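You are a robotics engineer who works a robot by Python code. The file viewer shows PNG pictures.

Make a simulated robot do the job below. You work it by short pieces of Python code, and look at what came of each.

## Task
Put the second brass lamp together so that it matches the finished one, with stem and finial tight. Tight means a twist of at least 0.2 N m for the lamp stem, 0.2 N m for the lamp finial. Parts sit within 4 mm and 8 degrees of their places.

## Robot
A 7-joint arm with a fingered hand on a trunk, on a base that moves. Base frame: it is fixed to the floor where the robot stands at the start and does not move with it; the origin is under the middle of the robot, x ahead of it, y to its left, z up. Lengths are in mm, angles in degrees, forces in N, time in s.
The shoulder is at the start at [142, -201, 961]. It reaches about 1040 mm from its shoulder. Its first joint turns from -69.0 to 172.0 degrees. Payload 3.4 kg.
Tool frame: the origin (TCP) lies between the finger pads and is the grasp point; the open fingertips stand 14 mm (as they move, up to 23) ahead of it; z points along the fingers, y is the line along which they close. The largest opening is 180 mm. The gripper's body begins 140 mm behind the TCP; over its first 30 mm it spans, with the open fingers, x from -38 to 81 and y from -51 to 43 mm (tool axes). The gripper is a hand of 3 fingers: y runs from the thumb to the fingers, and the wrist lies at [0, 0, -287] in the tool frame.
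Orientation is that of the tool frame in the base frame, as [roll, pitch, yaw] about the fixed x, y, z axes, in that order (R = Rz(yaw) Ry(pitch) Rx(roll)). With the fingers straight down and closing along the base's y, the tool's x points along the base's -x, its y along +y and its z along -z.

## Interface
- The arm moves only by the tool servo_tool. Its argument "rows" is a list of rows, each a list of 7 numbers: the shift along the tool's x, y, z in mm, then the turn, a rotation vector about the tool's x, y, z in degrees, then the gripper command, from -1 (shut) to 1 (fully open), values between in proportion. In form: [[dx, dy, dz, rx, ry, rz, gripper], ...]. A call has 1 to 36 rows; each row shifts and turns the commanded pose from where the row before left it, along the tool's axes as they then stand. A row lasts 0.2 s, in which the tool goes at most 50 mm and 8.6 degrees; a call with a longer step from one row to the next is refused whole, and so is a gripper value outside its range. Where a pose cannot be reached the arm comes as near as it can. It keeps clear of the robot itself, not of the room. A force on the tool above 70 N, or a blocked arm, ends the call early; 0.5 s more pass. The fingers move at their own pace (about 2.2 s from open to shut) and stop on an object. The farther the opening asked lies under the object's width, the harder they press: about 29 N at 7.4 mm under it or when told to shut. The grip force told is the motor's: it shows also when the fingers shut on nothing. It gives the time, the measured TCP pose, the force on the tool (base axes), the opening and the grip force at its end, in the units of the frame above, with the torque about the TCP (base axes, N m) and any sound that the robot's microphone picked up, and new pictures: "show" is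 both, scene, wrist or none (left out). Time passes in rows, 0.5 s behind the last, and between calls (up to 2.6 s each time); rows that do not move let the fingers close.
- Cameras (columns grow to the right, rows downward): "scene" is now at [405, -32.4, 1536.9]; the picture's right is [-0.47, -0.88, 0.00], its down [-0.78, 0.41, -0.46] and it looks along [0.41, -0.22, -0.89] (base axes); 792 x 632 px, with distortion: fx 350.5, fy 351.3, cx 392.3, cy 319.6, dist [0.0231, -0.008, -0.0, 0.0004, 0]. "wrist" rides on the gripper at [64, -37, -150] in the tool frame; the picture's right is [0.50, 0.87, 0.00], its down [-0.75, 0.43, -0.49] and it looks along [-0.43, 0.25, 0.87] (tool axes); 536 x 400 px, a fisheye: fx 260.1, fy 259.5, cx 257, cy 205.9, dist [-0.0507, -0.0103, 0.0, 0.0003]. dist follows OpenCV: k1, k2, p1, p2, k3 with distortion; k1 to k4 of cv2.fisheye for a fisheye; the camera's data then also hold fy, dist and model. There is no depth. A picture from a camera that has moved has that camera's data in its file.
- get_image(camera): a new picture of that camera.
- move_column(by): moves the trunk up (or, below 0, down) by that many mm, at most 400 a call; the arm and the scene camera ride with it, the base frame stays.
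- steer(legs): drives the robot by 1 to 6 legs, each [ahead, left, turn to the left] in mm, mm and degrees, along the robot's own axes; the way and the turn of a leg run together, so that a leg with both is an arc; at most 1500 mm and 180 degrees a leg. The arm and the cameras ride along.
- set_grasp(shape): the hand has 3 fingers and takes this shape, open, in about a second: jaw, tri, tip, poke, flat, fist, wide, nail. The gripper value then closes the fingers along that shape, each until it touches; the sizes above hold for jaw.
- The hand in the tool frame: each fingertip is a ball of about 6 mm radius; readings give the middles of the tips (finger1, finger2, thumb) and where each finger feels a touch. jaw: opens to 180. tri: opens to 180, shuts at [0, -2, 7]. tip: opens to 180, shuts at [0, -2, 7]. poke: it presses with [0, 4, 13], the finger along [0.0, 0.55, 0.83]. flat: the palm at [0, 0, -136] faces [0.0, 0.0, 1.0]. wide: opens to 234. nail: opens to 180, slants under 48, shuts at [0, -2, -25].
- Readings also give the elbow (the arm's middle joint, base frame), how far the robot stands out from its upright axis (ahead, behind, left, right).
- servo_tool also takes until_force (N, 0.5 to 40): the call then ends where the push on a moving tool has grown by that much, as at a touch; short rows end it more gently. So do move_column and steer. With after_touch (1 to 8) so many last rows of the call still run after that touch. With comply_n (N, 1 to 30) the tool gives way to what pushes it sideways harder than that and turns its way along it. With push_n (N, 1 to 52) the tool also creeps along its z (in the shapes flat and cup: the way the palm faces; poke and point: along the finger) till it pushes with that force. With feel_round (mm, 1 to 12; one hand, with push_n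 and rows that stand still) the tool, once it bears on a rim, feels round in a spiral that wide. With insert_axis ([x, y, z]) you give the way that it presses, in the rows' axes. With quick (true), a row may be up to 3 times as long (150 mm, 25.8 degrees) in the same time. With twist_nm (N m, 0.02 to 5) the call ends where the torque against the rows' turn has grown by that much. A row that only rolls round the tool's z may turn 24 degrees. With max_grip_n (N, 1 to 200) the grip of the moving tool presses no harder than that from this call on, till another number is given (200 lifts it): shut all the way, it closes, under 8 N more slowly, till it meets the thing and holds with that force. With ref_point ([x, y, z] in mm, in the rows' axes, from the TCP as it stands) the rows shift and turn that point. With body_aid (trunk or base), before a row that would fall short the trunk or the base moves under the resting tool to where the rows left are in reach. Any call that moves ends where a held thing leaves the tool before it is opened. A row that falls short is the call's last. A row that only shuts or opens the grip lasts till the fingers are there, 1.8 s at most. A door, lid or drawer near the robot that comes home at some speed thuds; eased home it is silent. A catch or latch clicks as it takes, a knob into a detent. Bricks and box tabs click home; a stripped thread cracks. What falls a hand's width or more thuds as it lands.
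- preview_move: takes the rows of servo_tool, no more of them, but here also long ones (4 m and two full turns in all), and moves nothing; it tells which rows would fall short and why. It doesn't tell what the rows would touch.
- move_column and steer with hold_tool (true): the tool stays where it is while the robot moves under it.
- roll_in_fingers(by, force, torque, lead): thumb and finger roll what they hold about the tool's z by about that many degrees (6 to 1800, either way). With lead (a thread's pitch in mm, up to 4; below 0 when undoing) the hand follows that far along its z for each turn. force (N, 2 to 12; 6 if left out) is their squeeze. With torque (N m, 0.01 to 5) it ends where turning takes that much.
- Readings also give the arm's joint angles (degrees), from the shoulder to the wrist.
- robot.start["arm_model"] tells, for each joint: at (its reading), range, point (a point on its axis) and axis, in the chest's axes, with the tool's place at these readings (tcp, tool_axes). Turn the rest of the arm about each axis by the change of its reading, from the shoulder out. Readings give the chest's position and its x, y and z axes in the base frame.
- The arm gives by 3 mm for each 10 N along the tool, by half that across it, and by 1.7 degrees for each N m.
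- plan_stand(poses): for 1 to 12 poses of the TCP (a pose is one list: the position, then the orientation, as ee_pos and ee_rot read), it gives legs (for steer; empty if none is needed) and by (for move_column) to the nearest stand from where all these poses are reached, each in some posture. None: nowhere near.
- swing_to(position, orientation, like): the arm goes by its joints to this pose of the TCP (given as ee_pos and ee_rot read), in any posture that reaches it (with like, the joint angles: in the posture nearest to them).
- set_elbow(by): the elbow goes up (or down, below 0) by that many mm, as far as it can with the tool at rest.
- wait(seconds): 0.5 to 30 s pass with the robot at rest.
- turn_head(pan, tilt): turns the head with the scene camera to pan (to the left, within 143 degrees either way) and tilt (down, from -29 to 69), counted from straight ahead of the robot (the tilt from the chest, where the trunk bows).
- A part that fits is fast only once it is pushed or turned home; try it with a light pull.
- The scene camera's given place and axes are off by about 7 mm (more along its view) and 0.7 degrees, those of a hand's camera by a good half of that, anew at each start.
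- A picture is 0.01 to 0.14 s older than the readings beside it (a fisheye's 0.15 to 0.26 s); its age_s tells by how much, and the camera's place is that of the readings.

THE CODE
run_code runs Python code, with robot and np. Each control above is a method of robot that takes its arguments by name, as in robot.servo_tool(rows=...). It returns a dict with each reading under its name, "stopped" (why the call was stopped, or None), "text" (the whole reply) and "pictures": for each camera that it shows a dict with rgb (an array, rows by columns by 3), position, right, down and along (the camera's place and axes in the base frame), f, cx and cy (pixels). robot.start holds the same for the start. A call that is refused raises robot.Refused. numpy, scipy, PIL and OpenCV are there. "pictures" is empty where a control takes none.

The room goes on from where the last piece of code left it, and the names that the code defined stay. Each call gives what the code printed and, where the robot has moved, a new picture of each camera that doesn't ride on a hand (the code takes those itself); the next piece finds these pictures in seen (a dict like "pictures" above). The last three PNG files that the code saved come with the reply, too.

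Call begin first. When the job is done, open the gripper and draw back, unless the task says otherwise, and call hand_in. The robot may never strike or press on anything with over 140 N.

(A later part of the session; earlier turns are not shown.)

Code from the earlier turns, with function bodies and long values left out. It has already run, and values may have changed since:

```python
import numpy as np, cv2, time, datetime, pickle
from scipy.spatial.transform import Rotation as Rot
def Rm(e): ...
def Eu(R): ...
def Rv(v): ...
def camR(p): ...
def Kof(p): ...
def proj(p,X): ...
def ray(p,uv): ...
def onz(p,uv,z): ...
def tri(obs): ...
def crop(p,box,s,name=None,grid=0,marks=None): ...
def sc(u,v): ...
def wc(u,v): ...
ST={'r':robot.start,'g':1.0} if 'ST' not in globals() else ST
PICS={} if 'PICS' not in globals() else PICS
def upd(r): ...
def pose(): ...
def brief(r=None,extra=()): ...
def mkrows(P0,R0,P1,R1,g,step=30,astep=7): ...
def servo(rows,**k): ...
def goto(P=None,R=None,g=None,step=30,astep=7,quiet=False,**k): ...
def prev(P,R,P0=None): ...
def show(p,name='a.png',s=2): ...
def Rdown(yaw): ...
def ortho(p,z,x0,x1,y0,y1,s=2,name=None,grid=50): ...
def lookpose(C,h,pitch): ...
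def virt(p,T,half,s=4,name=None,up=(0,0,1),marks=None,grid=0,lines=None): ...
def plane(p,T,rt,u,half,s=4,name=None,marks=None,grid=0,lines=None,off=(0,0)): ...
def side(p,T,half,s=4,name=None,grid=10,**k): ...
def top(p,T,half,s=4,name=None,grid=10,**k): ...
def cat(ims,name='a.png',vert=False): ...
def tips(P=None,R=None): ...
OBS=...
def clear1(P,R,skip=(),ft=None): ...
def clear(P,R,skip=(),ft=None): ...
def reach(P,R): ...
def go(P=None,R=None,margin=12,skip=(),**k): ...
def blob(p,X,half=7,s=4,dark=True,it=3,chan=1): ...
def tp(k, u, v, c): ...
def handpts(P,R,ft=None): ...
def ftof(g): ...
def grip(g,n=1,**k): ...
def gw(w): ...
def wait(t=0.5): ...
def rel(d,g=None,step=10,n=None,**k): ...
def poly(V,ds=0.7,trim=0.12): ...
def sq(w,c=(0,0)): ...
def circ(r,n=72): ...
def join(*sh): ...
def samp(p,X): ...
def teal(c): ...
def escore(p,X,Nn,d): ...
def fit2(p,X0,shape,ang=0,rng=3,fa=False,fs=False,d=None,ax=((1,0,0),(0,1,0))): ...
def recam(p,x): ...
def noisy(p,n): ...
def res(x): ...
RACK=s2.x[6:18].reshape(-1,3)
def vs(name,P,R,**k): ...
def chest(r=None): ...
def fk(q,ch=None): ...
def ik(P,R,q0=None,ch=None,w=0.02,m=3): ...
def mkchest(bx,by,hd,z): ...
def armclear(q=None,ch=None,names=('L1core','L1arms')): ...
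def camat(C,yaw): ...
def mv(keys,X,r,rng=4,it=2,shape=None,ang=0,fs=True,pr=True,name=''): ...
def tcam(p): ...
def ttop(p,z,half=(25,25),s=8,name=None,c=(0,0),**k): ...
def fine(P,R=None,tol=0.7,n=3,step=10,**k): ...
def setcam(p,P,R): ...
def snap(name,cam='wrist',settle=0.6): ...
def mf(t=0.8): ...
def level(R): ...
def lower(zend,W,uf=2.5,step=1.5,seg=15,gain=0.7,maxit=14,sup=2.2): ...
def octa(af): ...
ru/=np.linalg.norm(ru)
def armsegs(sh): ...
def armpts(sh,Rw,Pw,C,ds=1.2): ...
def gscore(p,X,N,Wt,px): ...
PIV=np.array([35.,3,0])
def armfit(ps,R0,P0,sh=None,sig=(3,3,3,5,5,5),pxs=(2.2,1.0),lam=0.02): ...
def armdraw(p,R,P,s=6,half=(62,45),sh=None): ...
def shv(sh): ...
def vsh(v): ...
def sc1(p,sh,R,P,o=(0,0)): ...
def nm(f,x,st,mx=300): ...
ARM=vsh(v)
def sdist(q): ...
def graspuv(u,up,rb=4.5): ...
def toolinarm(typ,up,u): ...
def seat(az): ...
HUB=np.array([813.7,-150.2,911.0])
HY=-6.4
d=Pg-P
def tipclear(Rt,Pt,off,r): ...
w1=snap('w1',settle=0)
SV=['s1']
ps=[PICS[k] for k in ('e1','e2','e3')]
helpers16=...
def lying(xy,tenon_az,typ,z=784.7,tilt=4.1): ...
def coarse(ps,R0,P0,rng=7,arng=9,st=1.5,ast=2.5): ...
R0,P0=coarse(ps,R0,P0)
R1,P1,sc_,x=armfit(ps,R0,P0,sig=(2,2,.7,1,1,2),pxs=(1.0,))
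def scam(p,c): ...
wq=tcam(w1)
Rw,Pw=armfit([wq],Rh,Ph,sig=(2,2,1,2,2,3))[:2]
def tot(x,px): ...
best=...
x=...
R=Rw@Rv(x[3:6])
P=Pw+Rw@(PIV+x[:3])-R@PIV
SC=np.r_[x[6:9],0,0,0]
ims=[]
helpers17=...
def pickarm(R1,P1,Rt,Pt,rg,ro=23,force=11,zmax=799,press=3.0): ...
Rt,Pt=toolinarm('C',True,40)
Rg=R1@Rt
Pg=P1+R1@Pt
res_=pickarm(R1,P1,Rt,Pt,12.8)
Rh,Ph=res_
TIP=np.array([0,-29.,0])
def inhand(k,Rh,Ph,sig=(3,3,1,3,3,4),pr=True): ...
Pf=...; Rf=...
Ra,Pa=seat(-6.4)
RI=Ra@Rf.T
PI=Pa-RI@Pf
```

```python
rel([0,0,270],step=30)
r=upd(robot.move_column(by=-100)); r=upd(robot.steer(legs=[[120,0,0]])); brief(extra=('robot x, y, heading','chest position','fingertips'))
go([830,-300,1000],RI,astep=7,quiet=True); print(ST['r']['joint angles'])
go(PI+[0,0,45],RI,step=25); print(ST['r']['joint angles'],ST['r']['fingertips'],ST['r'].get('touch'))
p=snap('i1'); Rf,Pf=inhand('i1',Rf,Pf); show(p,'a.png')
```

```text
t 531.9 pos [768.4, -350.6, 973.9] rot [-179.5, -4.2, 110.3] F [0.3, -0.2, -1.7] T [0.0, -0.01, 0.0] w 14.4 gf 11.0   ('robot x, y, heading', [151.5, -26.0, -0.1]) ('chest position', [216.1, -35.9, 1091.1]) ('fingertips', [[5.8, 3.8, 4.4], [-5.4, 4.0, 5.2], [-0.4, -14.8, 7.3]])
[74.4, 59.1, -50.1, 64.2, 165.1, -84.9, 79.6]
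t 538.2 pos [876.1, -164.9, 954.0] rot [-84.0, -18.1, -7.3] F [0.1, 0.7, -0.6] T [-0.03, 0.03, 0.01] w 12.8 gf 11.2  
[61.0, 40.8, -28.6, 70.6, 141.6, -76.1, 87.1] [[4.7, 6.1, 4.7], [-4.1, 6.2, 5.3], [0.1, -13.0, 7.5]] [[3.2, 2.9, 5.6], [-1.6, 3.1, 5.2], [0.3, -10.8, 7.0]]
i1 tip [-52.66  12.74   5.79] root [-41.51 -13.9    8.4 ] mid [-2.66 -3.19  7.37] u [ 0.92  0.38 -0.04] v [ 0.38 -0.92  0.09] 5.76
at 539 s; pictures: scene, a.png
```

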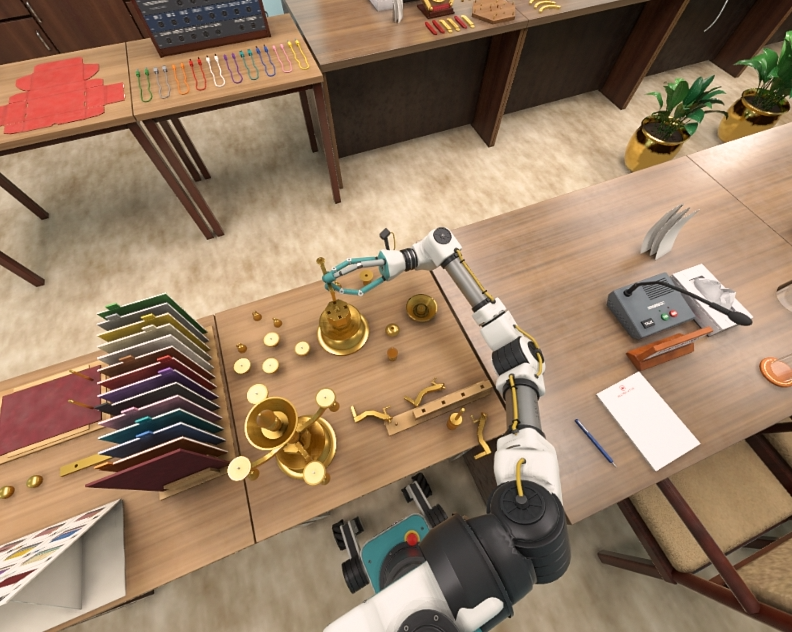

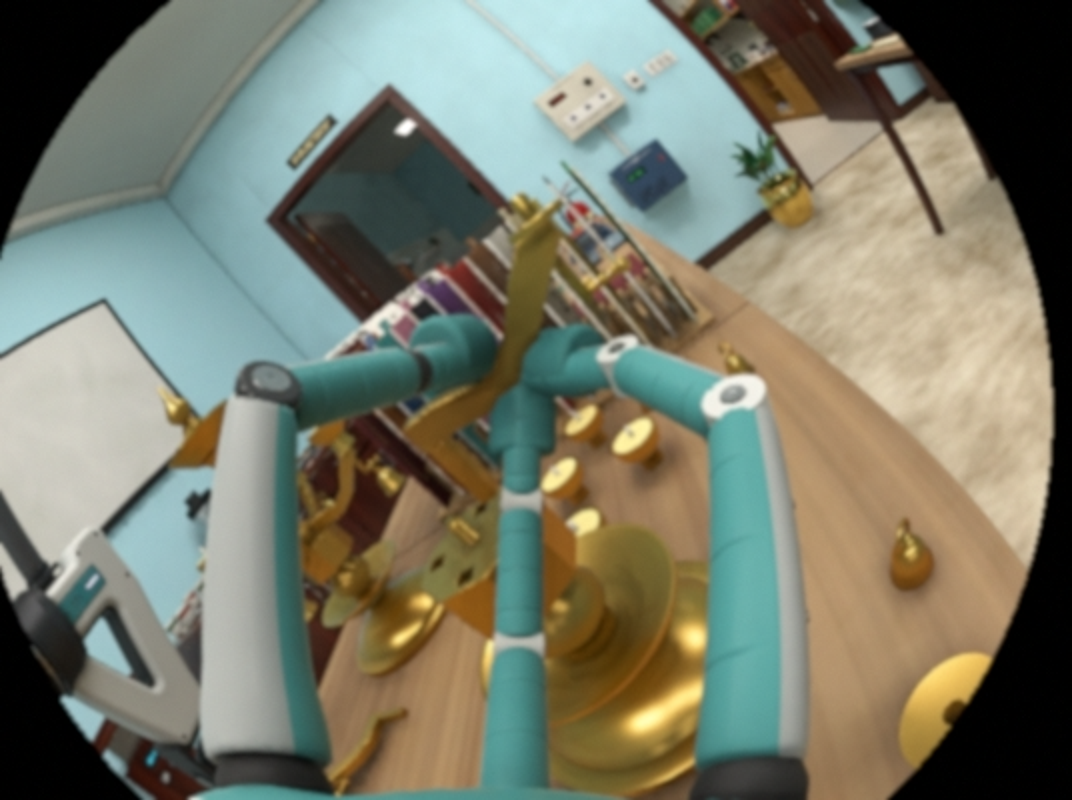

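```python
Rf,Pf=inhand('g3',Rh,Ph,pr=False)
p=PICS['i1']; q=tcam(p)
def holepts(az,H=None):
    H=HUB if H is None else H; a=np.radians(az); u=np.array([np.cos(a),np.sin(a),0]); w=np.array([-u[1],u[0],0]); c=H+22.2*u
    return np.array([c+4*(i*u+j*w) for i,j in ((1,1),(1,-1),(-1,-1),(-1,1))])
R2,P2,sc_,x=armfit([q],Rf,Pf+[0,2,0],sig=(2,2,1,2,2,3),pxs=(1.6,1.0)); print(sc_,x,P2+R2@TIP,R2[:,0],R2[:,1])
P,R=p['tcp']
X,N,Wt=armpts(ARM,R@R2,P+R@P2,p['position'],ds=2.5)
M=np.vstack([X[Wt>.2]]+[holepts(a) for a in (-6.4,83.6,173.6,-96.4)])
cat([crop(p,(190,90,320,310),4.5),crop(p,(190,90,320,310),4.5,marks=M)],'a.png')
```

```text
5.604034456233852 [ 0.19 -0.04  0.2   0.83 -0.24 -0.32] [-47.01  17.03   5.39] [ 0.95  0.31 -0.02] [ 0.31 -0.95  0.08]
at 539 s; pictures: a.png
```

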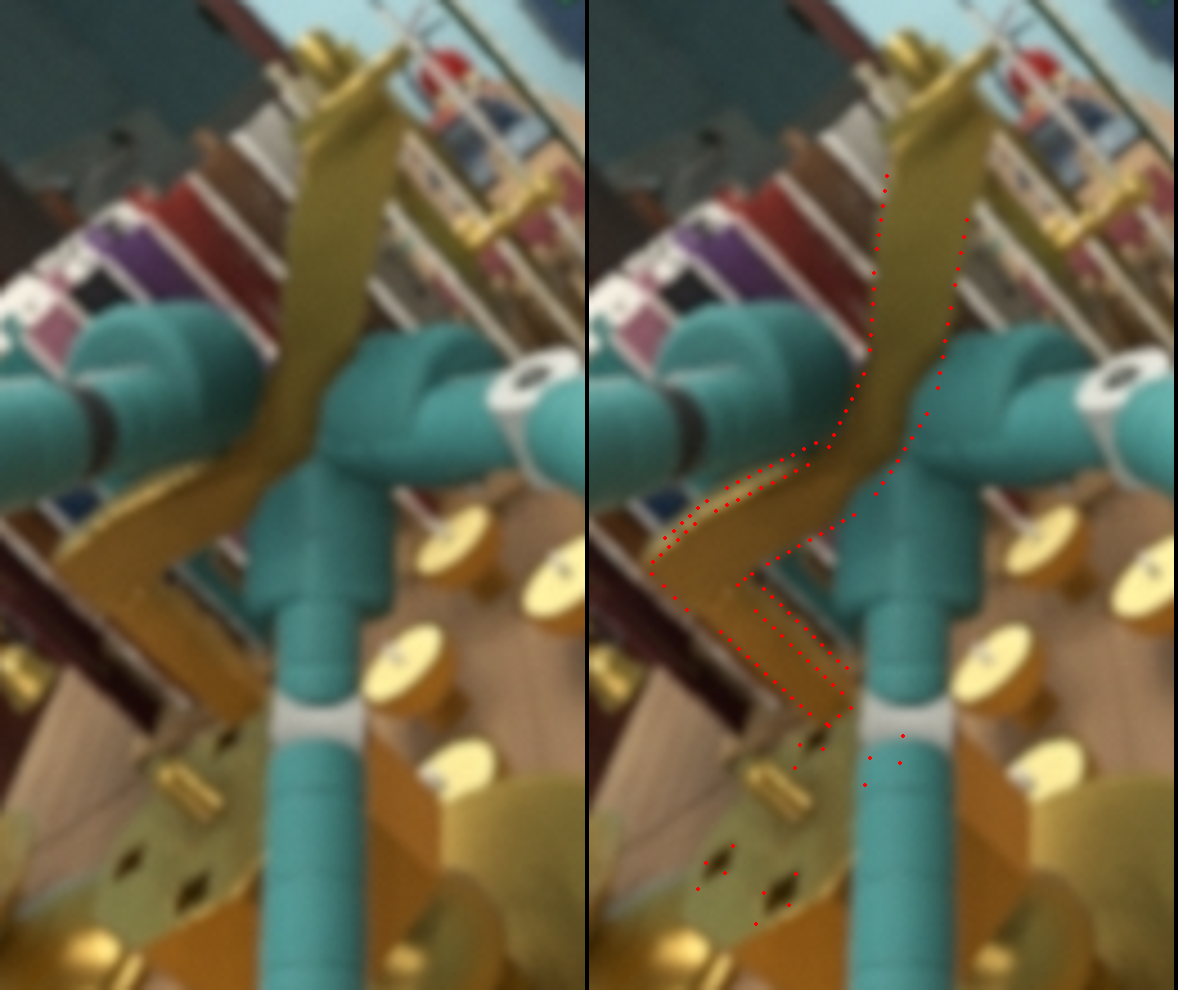

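```python
helpers18=r'''
def hubshift(p,shape=None):
    """smallest shift of the hub that matches this picture"""
    shape=shape or join(*[sq(7.9,c) for c in ((22.2,0),(0,22.2),(-22.2,0),(0,-22.2))])
    X=fit2(p,HUB,shape,ang=HY,rng=3,d=1.2)[0]; v=X-p['position']; v/=np.linalg.norm(v); d=X-HUB
    return d-v*(v@d)
def align(p,Rf,Pf,az,h,dH=(0,0,0),turn=True):
    """one move that puts the tenon's tip h over its hole, upright"""
    P,R=p['tcp']; Ra,Pa=seat(az); Rn=Ra@Rf.T if turn else R
    Pn=Pa+dH+[0,0,h]-Rn@(Pf+Rf@TIP)
    print('tip now',P+R@(Pf+Rf@TIP)-Pa-dH,'turn',Rot.from_matrix(Rn@R.T).as_rotvec(degrees=True))
    return servo(mkrows(P,R,Pn,Rn,ST['g'],step=6,astep=2))
def tipz(Rf,Pf):
    P,R=pose(); return P+R@(Pf+Rf@TIP)
'''
open('h18.py','w').write(helpers18); exec(helpers18)
Rf,Pf=R2,P2
dH=hubshift(p); print(dH)
align(p,Rf,Pf,-6.4,4,dH)
p=snap('i2'); W=np.array(ST['r']['mean force']); dH=hubshift(p); P,R=p['tcp']; e=P+R@(Pf+Rf@TIP)-seat(-6.4)[1]-dH; print(dH,e,W)
rel([-e[0]*.7,-e[1]*.7,0],n=1)
r=rel([0,0,-14],step=.7,until_force=1.5); brief(); print(tipz(Rf,Pf)-seat(-6.4)[1],mf(.6)-W)
p=snap('i3',settle=0)
cat([crop(PICS[k],(190,130,300,310),5) for k in ('i2','i3')],'a.png')
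```

```text
[1.24 0.72 0.09]
tip now [ 0.69  0.01 13.22] turn [-0.96  0.06  0.28]
[1.16 0.76 0.27] [-0.25 -0.98  4.6 ] [-0.05  0.04 -1.61]
t 545.7 pos [875.1, -165.5, 930.4] rot [-84.9, -17.5, -6.6] F [1.1, -0.2, -0.2] T [-0.01, 0.06, -0.02] w 12.7 gf 11.2  
[  0.52  -1.41 -10.46] [0.07 0.04 0.42]
at 546 s; pictures: scene, a.png
```

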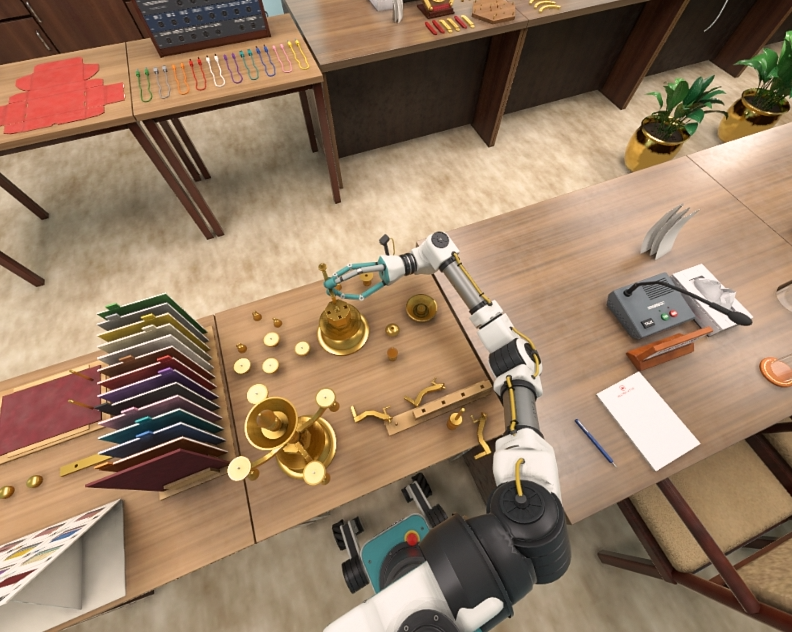

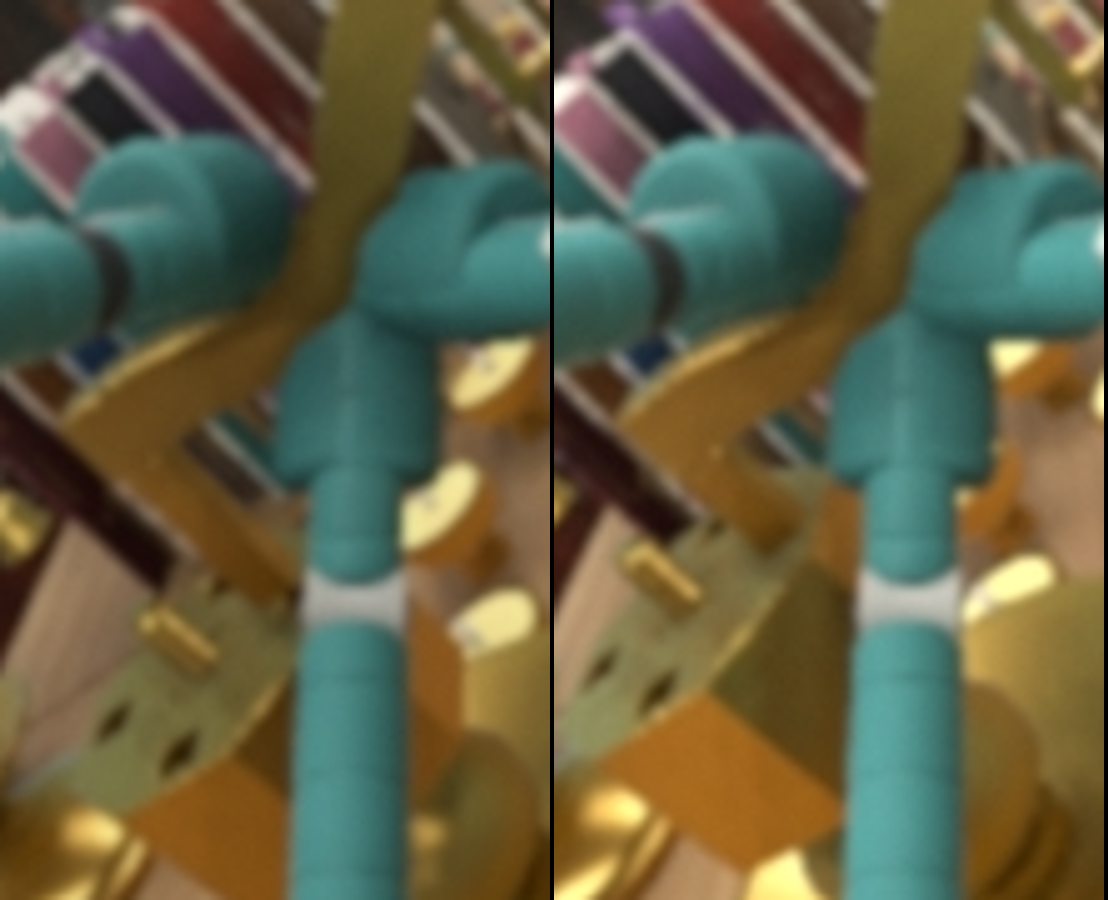

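```python
W=np.array([0,0,-1.3])
print(lower(907,W,uf=2.5,step=1,seg=10,gain=0.5,maxit=4,sup=1.8))
p=snap('i4'); brief(extra=('touch','fingertips')); print(tipz(Rf,Pf)-seat(-6.4)[1])
crop(p,(170,80,340,310),4,'a.png')
```

```text
z 922.2 xy [ 874.3 -164.8] dF [ 1.25 -0.11 -0.03] w 12.7 
  z 918.9 xy [ 873.7 -163.9] dF [0.14 0.34 0.13] w 12.5 stop
  z 918.1 xy [ 876.  -164.2] dF [0.12 0.71 0.07] w 12.5 stop
  z 916.1 xy [ 874.9 -163.4] dF [-1.36  0.31  1.78] w 12.9 stop
many
t 557.7 pos [874.6, -163.5, 916.4] rot [-84.9, -17.6, -6.6] F [-0.4, 1.0, -0.4] T [0.0, -0.01, -0.01] w 12.7 gf 11.0   ('touch', [[2.7, 4.2, 5.3], [-2.4, 4.0, 4.8], [0.0, -9.9, 7.6]]) ('fingertips', [[4.7, 6.1, 4.7], [-3.5, 5.9, 5.5], [0.1, -13.0, 7.1]])
[  0.07   0.59 -24.53]
at 558 s; pictures: scene, a.png
```

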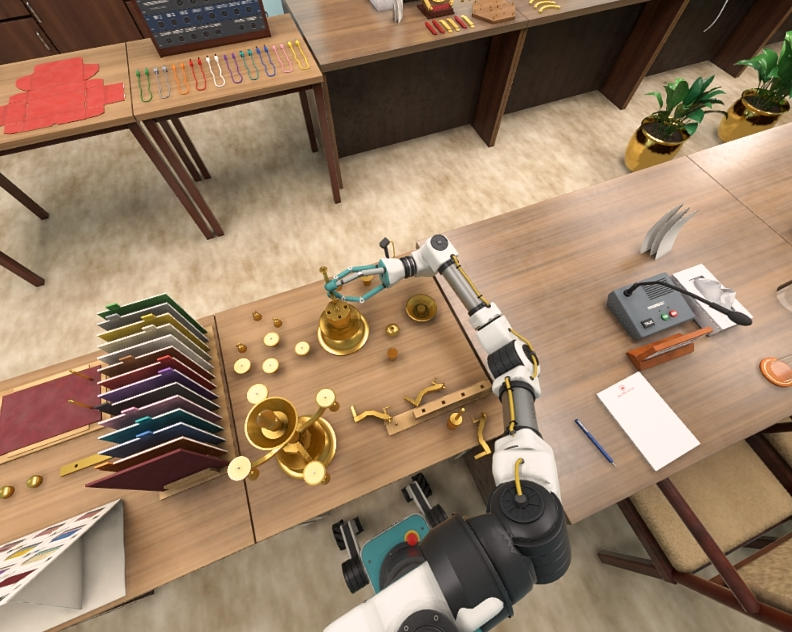

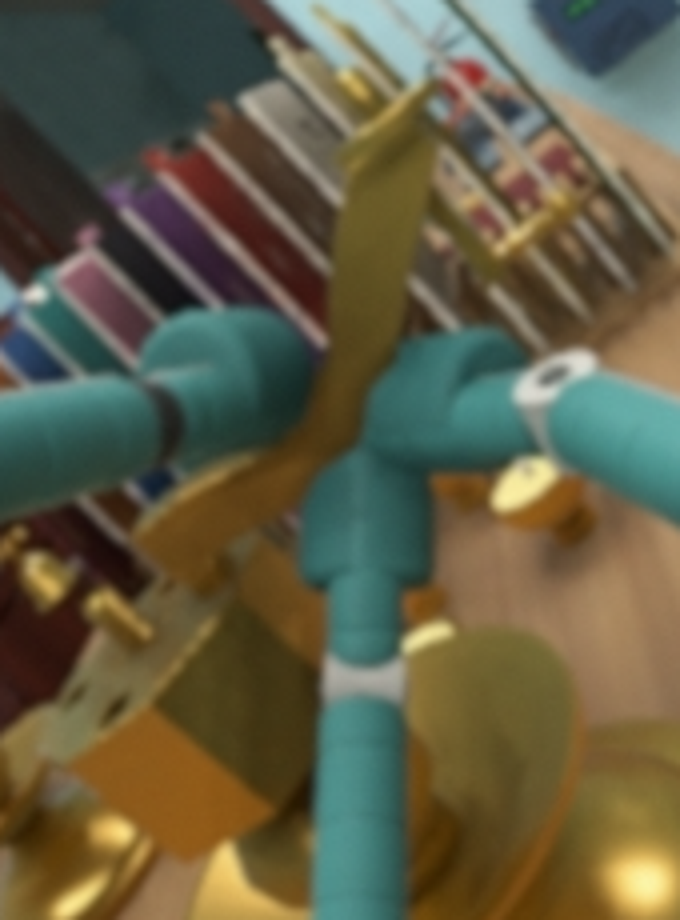

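```python
print(lower(909,W,uf=3.5,step=.7,seg=7,gain=0.5,maxit=3,sup=2.5))
grip(gw(30),3); print(mf()); p=snap('i5',settle=0); brief(extra=('touch','fingertips'))
P,R=pose(); r=rel(-R[:,2]*45,step=5,until_force=3); brief()
p=snap('i6'); Ra,Pa=seat(-6.4); X,N,Wt=armpts(ARM,Ra,Pa+hubshift(p),p['position'],ds=3)
cat([crop(PICS['i5'],(170,80,340,310),3.5),crop(p,(170,60,340,290),3.5,marks=X[Wt>.2])],'a.png')
```

```text
z 911.2 xy [ 873.8 -164.6] dF [1.01 0.4  1.89] w 12.7 stop
  z 911.7 xy [ 873.6 -165. ] dF [-0.86  0.49  3.85] w 12.7 
borne
[ 0.2  -0.03  0.17]
t 566.6 pos [873.2, -164.5, 911.9] rot [-84.9, -17.6, -6.4] F [-0.1, -0.3, 0.5] T [0.01, -0.02, 0.01] w 30.7 gf 0.0   ('touch', None) ('fingertips', [[18.2, 11.1, 7.0], [-18.2, 11.1, 7.6], [0.4, -20.6, 6.5]])
t 569.0 pos [870.2, -208.9, 905.5] rot [-84.9, -17.6, -6.4] F [0.8, -0.8, 1.0] T [-0.01, 0.02, 0.01] w 30.7 gf 0.1
at 570 s; pictures: scene, a.png
```

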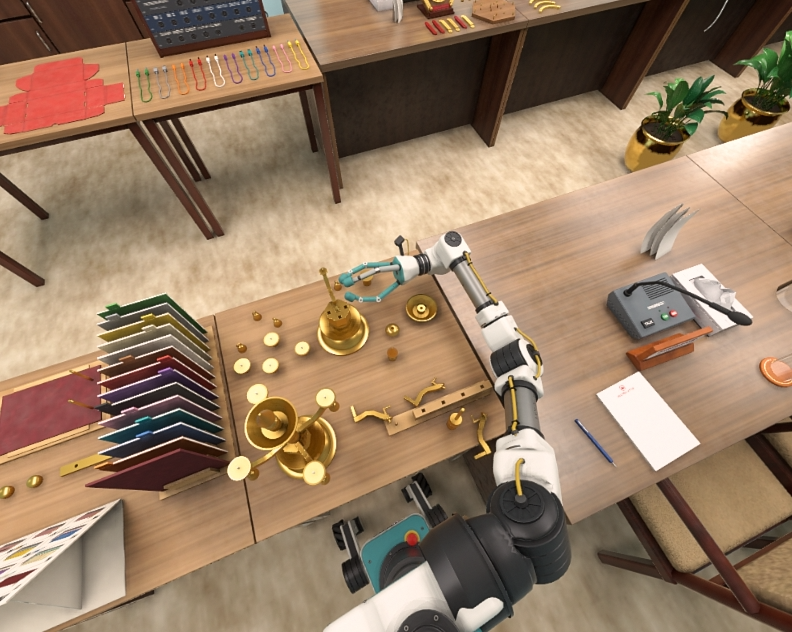

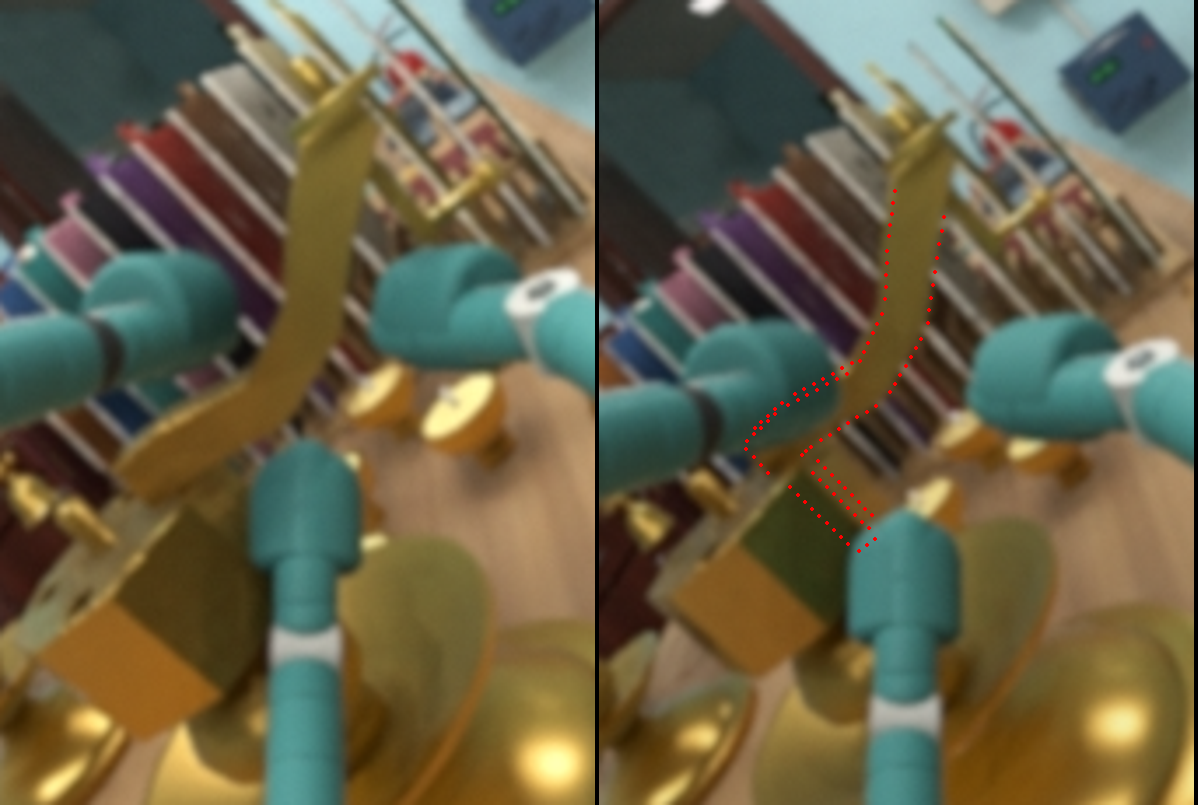

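```python
helpers19=r'''
def addarm(az,cup=False,bell=False):
    Ra,Pa=seat(az)
    for i,(u,v0,v1,r) in enumerate([(0,0,13,6),(10,0,13,6),(20,-2,11,6),(30,-3,9,6),(40,0,13,6),(50,3,19,6),(60,12,28,6),(70,20,37,6),(78,7,47,11),(88,6,11,5)]):
        c=Pa+Ra@[u,0,0]; OBS['arm%d_%d'%(round(az),i)]=(c[0],c[1],r,c[2]+v0,c[2]+v1)
    if cup: c=Pa+Ra@[78.3,0,0]; OBS['arm%d_cup'%round(az)]=(c[0],c[1],23,958,994)
    if bell: c=Pa+Ra@[85,0,0]; OBS['arm%d_bell'%round(az)]=(c[0],c[1],14,884,930)
def delarm(az):
    for k in [k for k in OBS if k.startswith('arm%d_'%round(az))]: del OBS[k]
'''
open('h19.py','w').write(helpers19); exec(helpers19)
addarm(-6.4)
# finer model of the finished lamp's arms
del OBS['L1arms']
for i,a in enumerate(np.radians([-72,18,108,198])):
    e=np.array([np.cos(a),np.sin(a)]); c=np.array([569,59])
    OBS['L1cup%d'%i]=(*(c+100.5*e),25,945,996); OBS['L1bell%d'%i]=(*(c+107*e),17,884,945)
    for s_ in (55,70,85): OBS['L1bar%d_%d'%(i,s_)]=(*(c+s_*e),9,905,950)
P,R=pose(); go(P+[-5,-30,90],R,quiet=True,margin=8)
go([760,-300,1000],Rdown(60),quiet=True); print(ST['r']['joint angles'])
r=upd(robot.steer(legs=[[-150,0,0]])); r=upd(robot.move_column(by=60))
go([590,-230,930],Rdown(60),quiet=True,g=gw(110))
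vs('e1',[575,-235,865],Rdown(50),margin=8); vs('e2',[580,-235,865],Rdown(170),margin=8); vs('e3',[580,-215,870],Rdown(-30),margin=8)
ps=[PICS[k] for k in ('e1','e2','e3')]
R0,P0=lying((535,-229),24,'A'); R0,P0=coarse(ps[:2],R0,P0); RB,PB,sc_,x=armfit(ps,R0,P0,sig=(2,2,.7,1,1,2),pxs=(1.0,)); print(PB,RB,sc_,x)
R0,P0=lying((584,-77),-3,'A'); R0,P0=coarse(ps[1:],R0,P0); RA,PA,sc_,x=armfit(ps,R0,P0,sig=(2,2,2,3,3,2),pxs=(1.5,1.0)); print(PA,RA,sc_,x)
cat([cat([armdraw(q,RB,PB,4) for q in ps],None),cat([armdraw(q,RA,PA,4) for q in ps],None)],'a.png',True); print(ST['r']['joint angles'])
```

```text
[118.6, 51.6, -83.1, 103.1, 105.5, -107.5, 84.8]
Traceback (most recent call last):
  File "code72", line 24, in <module>
    vs('e1',[575,-235,865],Rdown(50),margin=8); vs('e2',[580,-235,865],Rdown(170),margin=8); vs('e3',[580,-215,870],Rdown(-30),margin=8)
                                                ~~^^^^^^^^^^^^^^^^^^^^^^^^^^^^^^^^^^^^^^^^^
Exception: too close (4.8, 'finial')
at 581 s; pictures: scene
```

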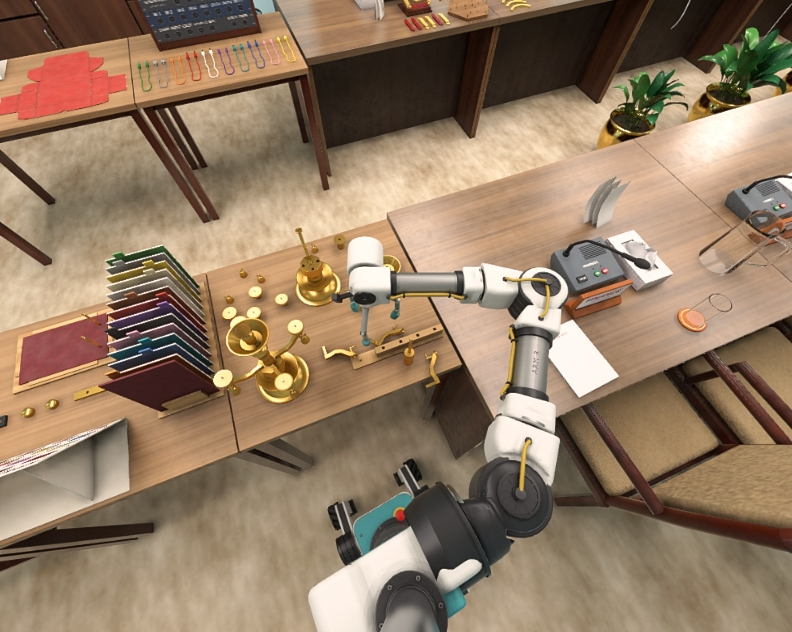

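```python
go([575,-235,882],Rdown(50),quiet=True,margin=8)
vs('e2',[580,-235,882],Rdown(170),margin=8); go([580,-225,882],Rdown(70),quiet=True,margin=8); vs('e3',[580,-215,882],Rdown(-30),margin=8)
ps=[PICS[k] for k in ('e1','e2','e3')]
R0,P0=lying((535,-229),24,'A'); R0,P0=coarse(ps[:2],R0,P0); RB,PB,sc_,x=armfit(ps,R0,P0,sig=(2,2,.7,1,1,2),pxs=(1.0,)); print(PB,RB,sc_,x)
R0,P0=lying((584,-77),-3,'A'); R0,P0=coarse(ps[1:],R0,P0); RA,PA,sc_,x=armfit(ps,R0,P0,sig=(2,2,2,3,3,2),pxs=(1.5,1.0)); print(PA,RA,sc_,x)
cat([cat([armdraw(q,RB,PB,4) for q in ps],None),cat([armdraw(q,RA,PA,4) for q in ps],None)],'a.png',True); print(ST['r']['joint angles'])
```

```text
[ 536.71 -229.69  786.36] [[ 0.47 -0.88  0.01]
 [-0.88 -0.47 -0.07]
 [ 0.06  0.03 -1.  ]] 8.027476851520406 [-0.46  0.35 -1.32 -0.38 -0.47  0.14]
[574.29 -83.39 787.66] [[-0.02 -1.   -0.02]
 [-1.    0.02 -0.02]
 [ 0.02  0.02 -1.  ]] 5.722858738350826 [ 2.07  1.78 -0.66 -0.42 -2.77 -0.43]
[140.3, 26.4, -146.1, 111.0, 122.9, -51.7, 173.0]
at 595 s; pictures: scene, a.png
```

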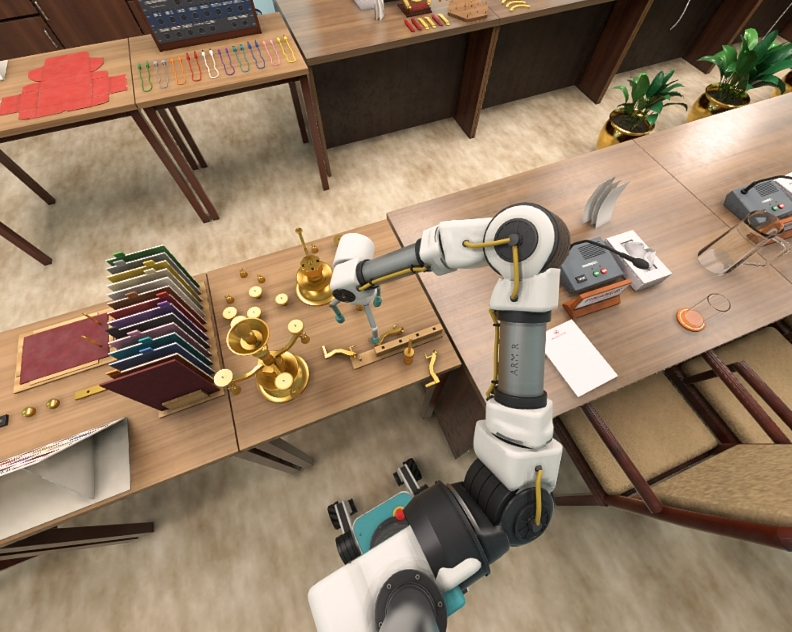

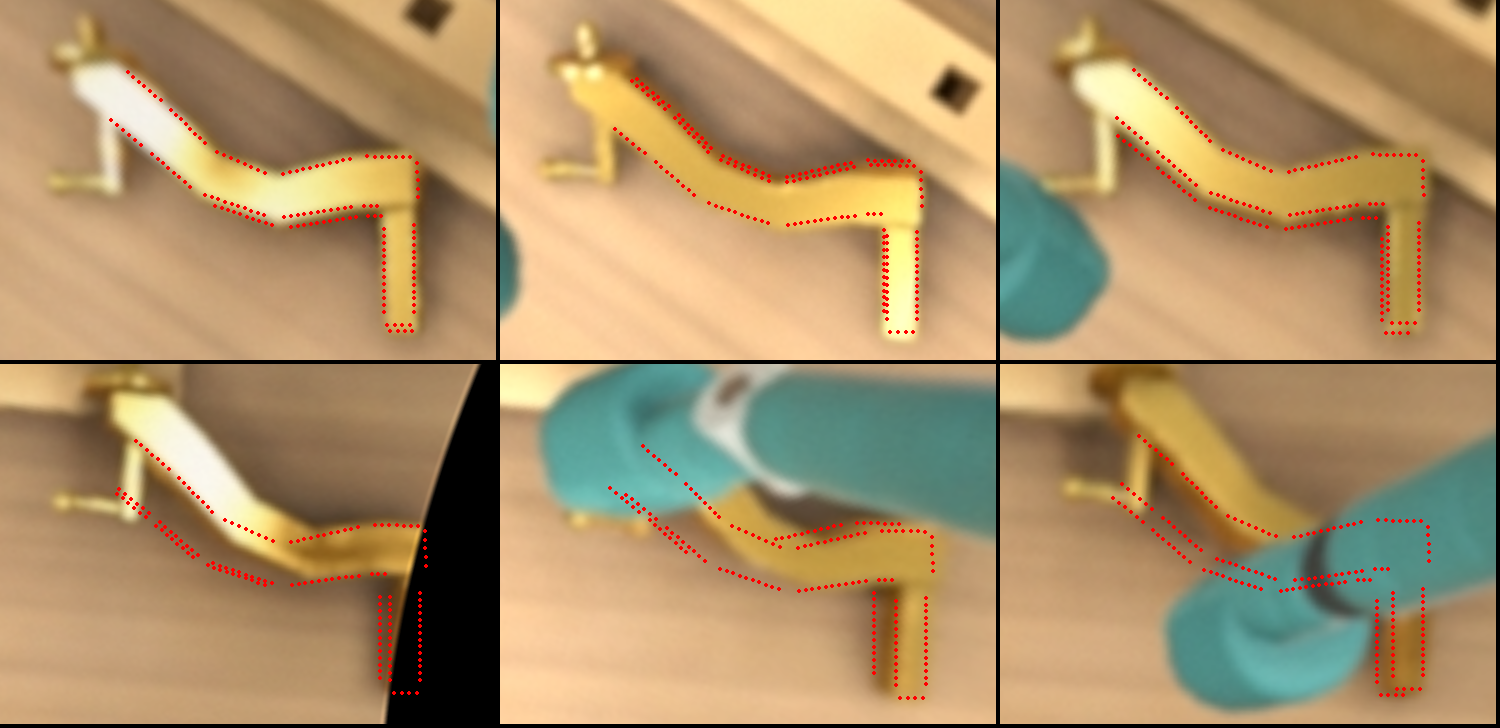

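```python
RB,PB=lying(PB[:2],np.degrees(np.arctan2(-RB[1,1],-RB[0,1])),'A',z=785.2)
Rt,Pt=toolinarm('A',True,40); Rg=RB@Rt; Pg=PB+RB@Pt; print(Pg,Eu(Rg))
for ro in (23,19,13): print(ro,clear1(Pg,Rg,ft=ftof(gw(2*(ro-6.5)))))
X,rad=handpts(Pg,Rg,ftof(gw(2*(21-6.5)))); rn=np.array([-ru[1],ru[0]]); print(np.c_[(X[26:39,:2]-RACK[0,:2])@rn,X[26:39,2],rad[26:39]])
top(PICS['e1'],[505,-265,820.8],(40,25),8,'a.png',grid=5)
```

```text
[ 552.94 -265.67  795.08] [179.38   4.13  98.26]
23 (-6.4, 'rack5')
19 (-6.3, 'rack6')
13 (-3.1, 'rack6')
[[ 16.58 930.36   9.  ]
 [ 11.22 917.73   9.  ]
 [  5.87 905.1    9.  ]
 [  0.51 892.47   9.  ]
 [ -4.84 879.84   9.  ]
 [-10.2  867.21   9.  ]
 [ -4.86 855.75   8.  ]
 [  0.11 845.05   8.  ]
 [  5.09 834.35   8.  ]
 [ 10.07 823.65   8.  ]
 [ 15.05 812.95   8.  ]
 [ 20.02 802.25   8.  ]
 [ 25.36 790.79  14.  ]]
at 595 s; pictures: a.png
```

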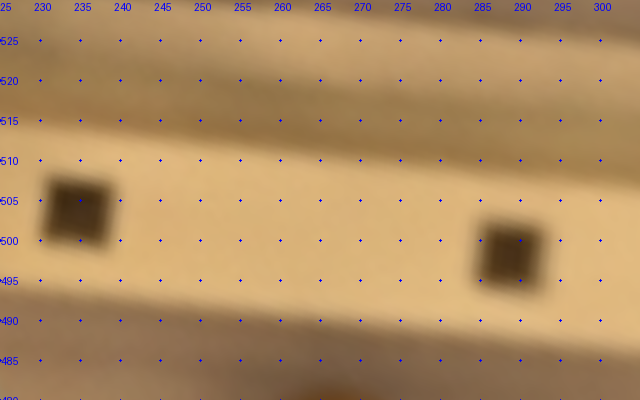

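```python
go([600,-240,900],Rdown(90),quiet=True); go([615,-262,900],Rdown(210),quiet=True,g=gw(2*(85-6.5)))
Rk=Rdown(210); ft=np.array(ST['r']['fingertips']); print(ft)
K=PB+RB@[31,17.5,0]; Pk=K-Rk@ft[0]; Pk[2]=797.5; print(K,Pk,clear(Pk,Rk),tips(Pk,Rk))
go(Pk+[0,0,20],Rk,margin=3,quiet=True); p=snap('t'); P,R=p['tcp']
R1,P1,sc_,x=armfit([p],RB,PB,sig=(2,2,.3,.5,.5,2),pxs=(1.0,)); d=P1+R1@[31,17.5,0]-(P+R@ft[0]); print(x,d)
rel([d[0],d[1],0],n=1)
r=rel([0,0,797.5-P[2]],step=1.5,until_force=2); brief(extra=('touch',))
if not r['stopped']:
    r=rel([38,0,0],step=2,until_force=4); brief(extra=('touch',))
    rel([-5,0,0],n=1)
rel([0,0,45],step=10)
p=snap('t'); top(p,[575,-270,789],(70,55),5,'a.png')
```

```text
[[ 72.8  42.9   8.6]
 [-73.5  41.5   7.3]
 [ -0.4 -84.9   7.4]]
[ 535.66 -265.19  787.66] [ 620.15 -265.94  797.5 ] (1.4, 'rack5') [[ 535.66 -265.19  788.9 ]
 [ 663.05 -193.25  790.2 ]
 [ 662.95 -339.27  790.1 ]]
Traceback (most recent call last):
  File "code75", line 5, in <module>
    go(Pk+[0,0,20],Rk,margin=3,quiet=True); p=snap('t'); P,R=p['tcp']
    ~~^^^^^^^^^^^^^^^^^^^^^^^^^^^^^^^^^^^^
Exception: too close (2.2, 'rack5')
at 604 s; pictures: scene
```

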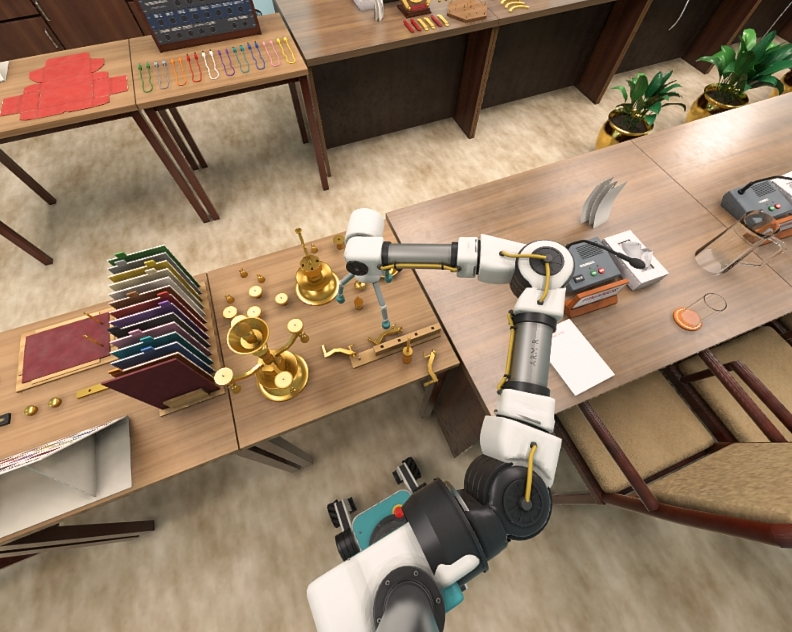

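```python
go(Pk+[0,0,45],Rk,margin=1,quiet=True); p=snap('t'); P,R=p['tcp']
R1,P1,sc_,x=armfit([p],RB,PB,sig=(2,2,.3,.5,.5,2),pxs=(1.0,)); d=P1+R1@[31,17,0]-(P+R@ft[0]); print(x,d)
rel([d[0],d[1],0],n=1)
r=rel([0,0,798-P[2]],step=2,until_force=2); brief(extra=('touch',))
if not r['stopped']:
    r=rel([38,0,0],step=2,until_force=4); brief(extra=('touch',))
    rel([-5,0,0],n=1)
rel([0,0,45],step=10)
p=snap('t'); top(p,[575,-270,789],(70,55),5,'a.png')
```

```text
[-0.61 -0.87 -0.02 -0.31 -0.34  0.82] [  1.15   1.72 -44.48]
t 610.9 pos [621.8, -265.7, 798.8] rot [-179.8, 0.1, -149.9] F [0.4, -0.5, -0.7] T [0.01, 0.03, 0.01] w 158.3 gf 0.0   ('touch', None)
t 615.4 pos [658.4, -264.6, 797.9] rot [-179.8, 0.1, -149.9] F [-1.0, 0.6, 0.7] T [-0.02, 0.03, 0.02] w 157.9 gf 0.0   ('touch', [[68.2, 39.2, 8.8], None, None])
at 618 s; pictures: scene, a.png
```

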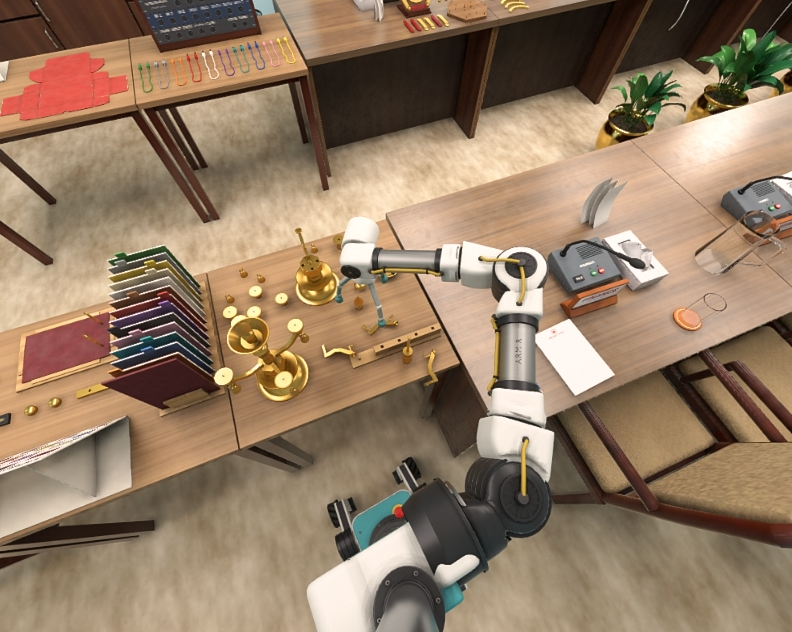

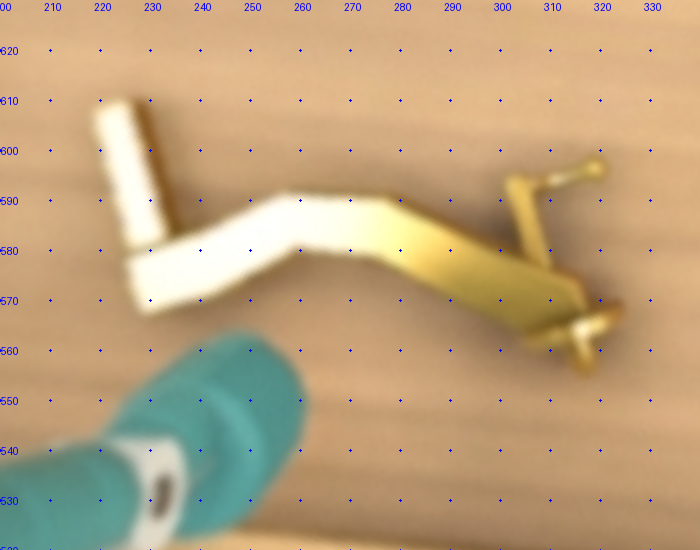

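```python
R0,P0=lying((581,-229.5),14,'A'); R0,P0=coarse([p],R0,P0,rng=4,arng=5); R1,P1,sc_,x=armfit([p],R0,P0,sig=(2,2,.3,.5,.5,2),pxs=(1.0,)); print(P1,sc_,x)
Rg=R1@Rt; Pg=P1+R1@Pt; print(Pg,Eu(Rg))
P,R=pose(); go(P+[0,0,45],R,quiet=True,margin=5)
go(Pg+[0,0,85],Rg,quiet=True,g=gw(33),margin=5); grip(gw(33),2); go(Pg+[0,0,20],Rg,quiet=True,margin=5); print(clear(Pg,Rg))
res_=pickarm(R1,P1,Rt,Pt,12.8,press=3.5)
if res_:
    rel([0,0,12],step=3); p2=snap('g2'); brief(extra=('touch','fingertips','mean force'))
    cat([crop(PICS[k],(187,80,357,260),2.6) for k in ('g0','g1','g2')],'a.png')
    Rh,Ph=res_
    for k in ('g0','g1','g2'): Rf,Pf=inhand(k,Rh,Ph)
    armdraw(tcam(PICS['g2']),Rf,Pf,6).save('b.png')
```

```text
[ 580.61 -229.43  784.7 ] 9.550522328513097 [-0.63 -0.61  0.02 -0.2  -0.07 -0.77]
[ 588.35 -268.14  794.53] [179.65   4.14  85.24]
(21.6, 'rack4')
fit [ 0.71 -0.33  0.01  0.23  0.39 -1.32] d [  1.72  -1.25 -21.6 ] clear [12.8, 12.5, 14.7]
t 629.9 pos [589.2, -268.7, 795.3] rot [179.8, 4.1, 85.2] F [0.5, 1.4, 1.2] T [0.02, -0.05, -0.01] w 32.2 gf 0.0 STOP: stopped in row 7: the force on the tool changed by as much as was asked; the commanded pose now lies on the row's line, as far along as the tool got ('touch', [[21.4, 8.0, 15.6], None, None])
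tcp in arm [39.91  1.82 -9.07] want [40.    2.53 -7.  ]
pressed [ 588.6 -269.5  794.1] [-0.82  0.11  1.68] [[10.6, 1.8, 7.2], [-8.3, 1.5, 5.9], [1.1, -11.1, 8.0]]
t 637.8 pos [588.1, -269.4, 793.8] rot [179.7, 4.2, 85.2] F [1.2, -0.2, 0.4] T [0.02, 0.0, 0.0] w 17.8 gf 11.0   ('touch', [[5.7, 0.8, 6.1], [-6.2, 0.8, 5.1], [0.2, -10.6, 6.6]]) ('fingertips', [[5.5, 5.3, 4.7], [-5.2, 5.0, 4.3], [0.4, -14.3, 5.0]]) ('mean force', [0.31, -0.12, 0.43])
t 639.6 pos [588.8, -269.5, 804.7] rot [179.7, 4.2, 85.2] F [0.5, 0.2, -1.1] T [-0.02, -0.02, 0.0] w 17.0 gf 10.8   ('touch', [[6.3, 0.2, 6.7], [-5.9, -0.3, 5.0], [-0.2, -12.1, 6.4]]) ('fingertips', [[6.1, 3.7, 4.9], [-6.3, 4.5, 4.8], [0.0, -15.6, 6.1]]) ('mean force', [0.02, -0.2, -1.46])
g0 tip [48.34 14.88  6.76] root [ 38.06 -11.98  10.5 ] mid [-1.05 -2.9   6.9 ] u [-0.93  0.34 -0.11] v [-0.35 -0.93  0.13] 8.86
g1 tip [47.22 14.75  7.26] root [ 37.16 -12.31  10.11] mid [-1.97 -3.56  5.94] u [-0.93  0.34 -0.12] v [-0.35 -0.93  0.1 ] 8.5
g2 tip [47.32 14.2   4.32] root [ 38.02 -13.18   6.49] mid [-1.47 -5.08  6.32] u [-0.95  0.32 -0.01] v [-0.32 -0.94  0.07] 8.3
at 640 s; pictures: scene, a.png, b.png
```

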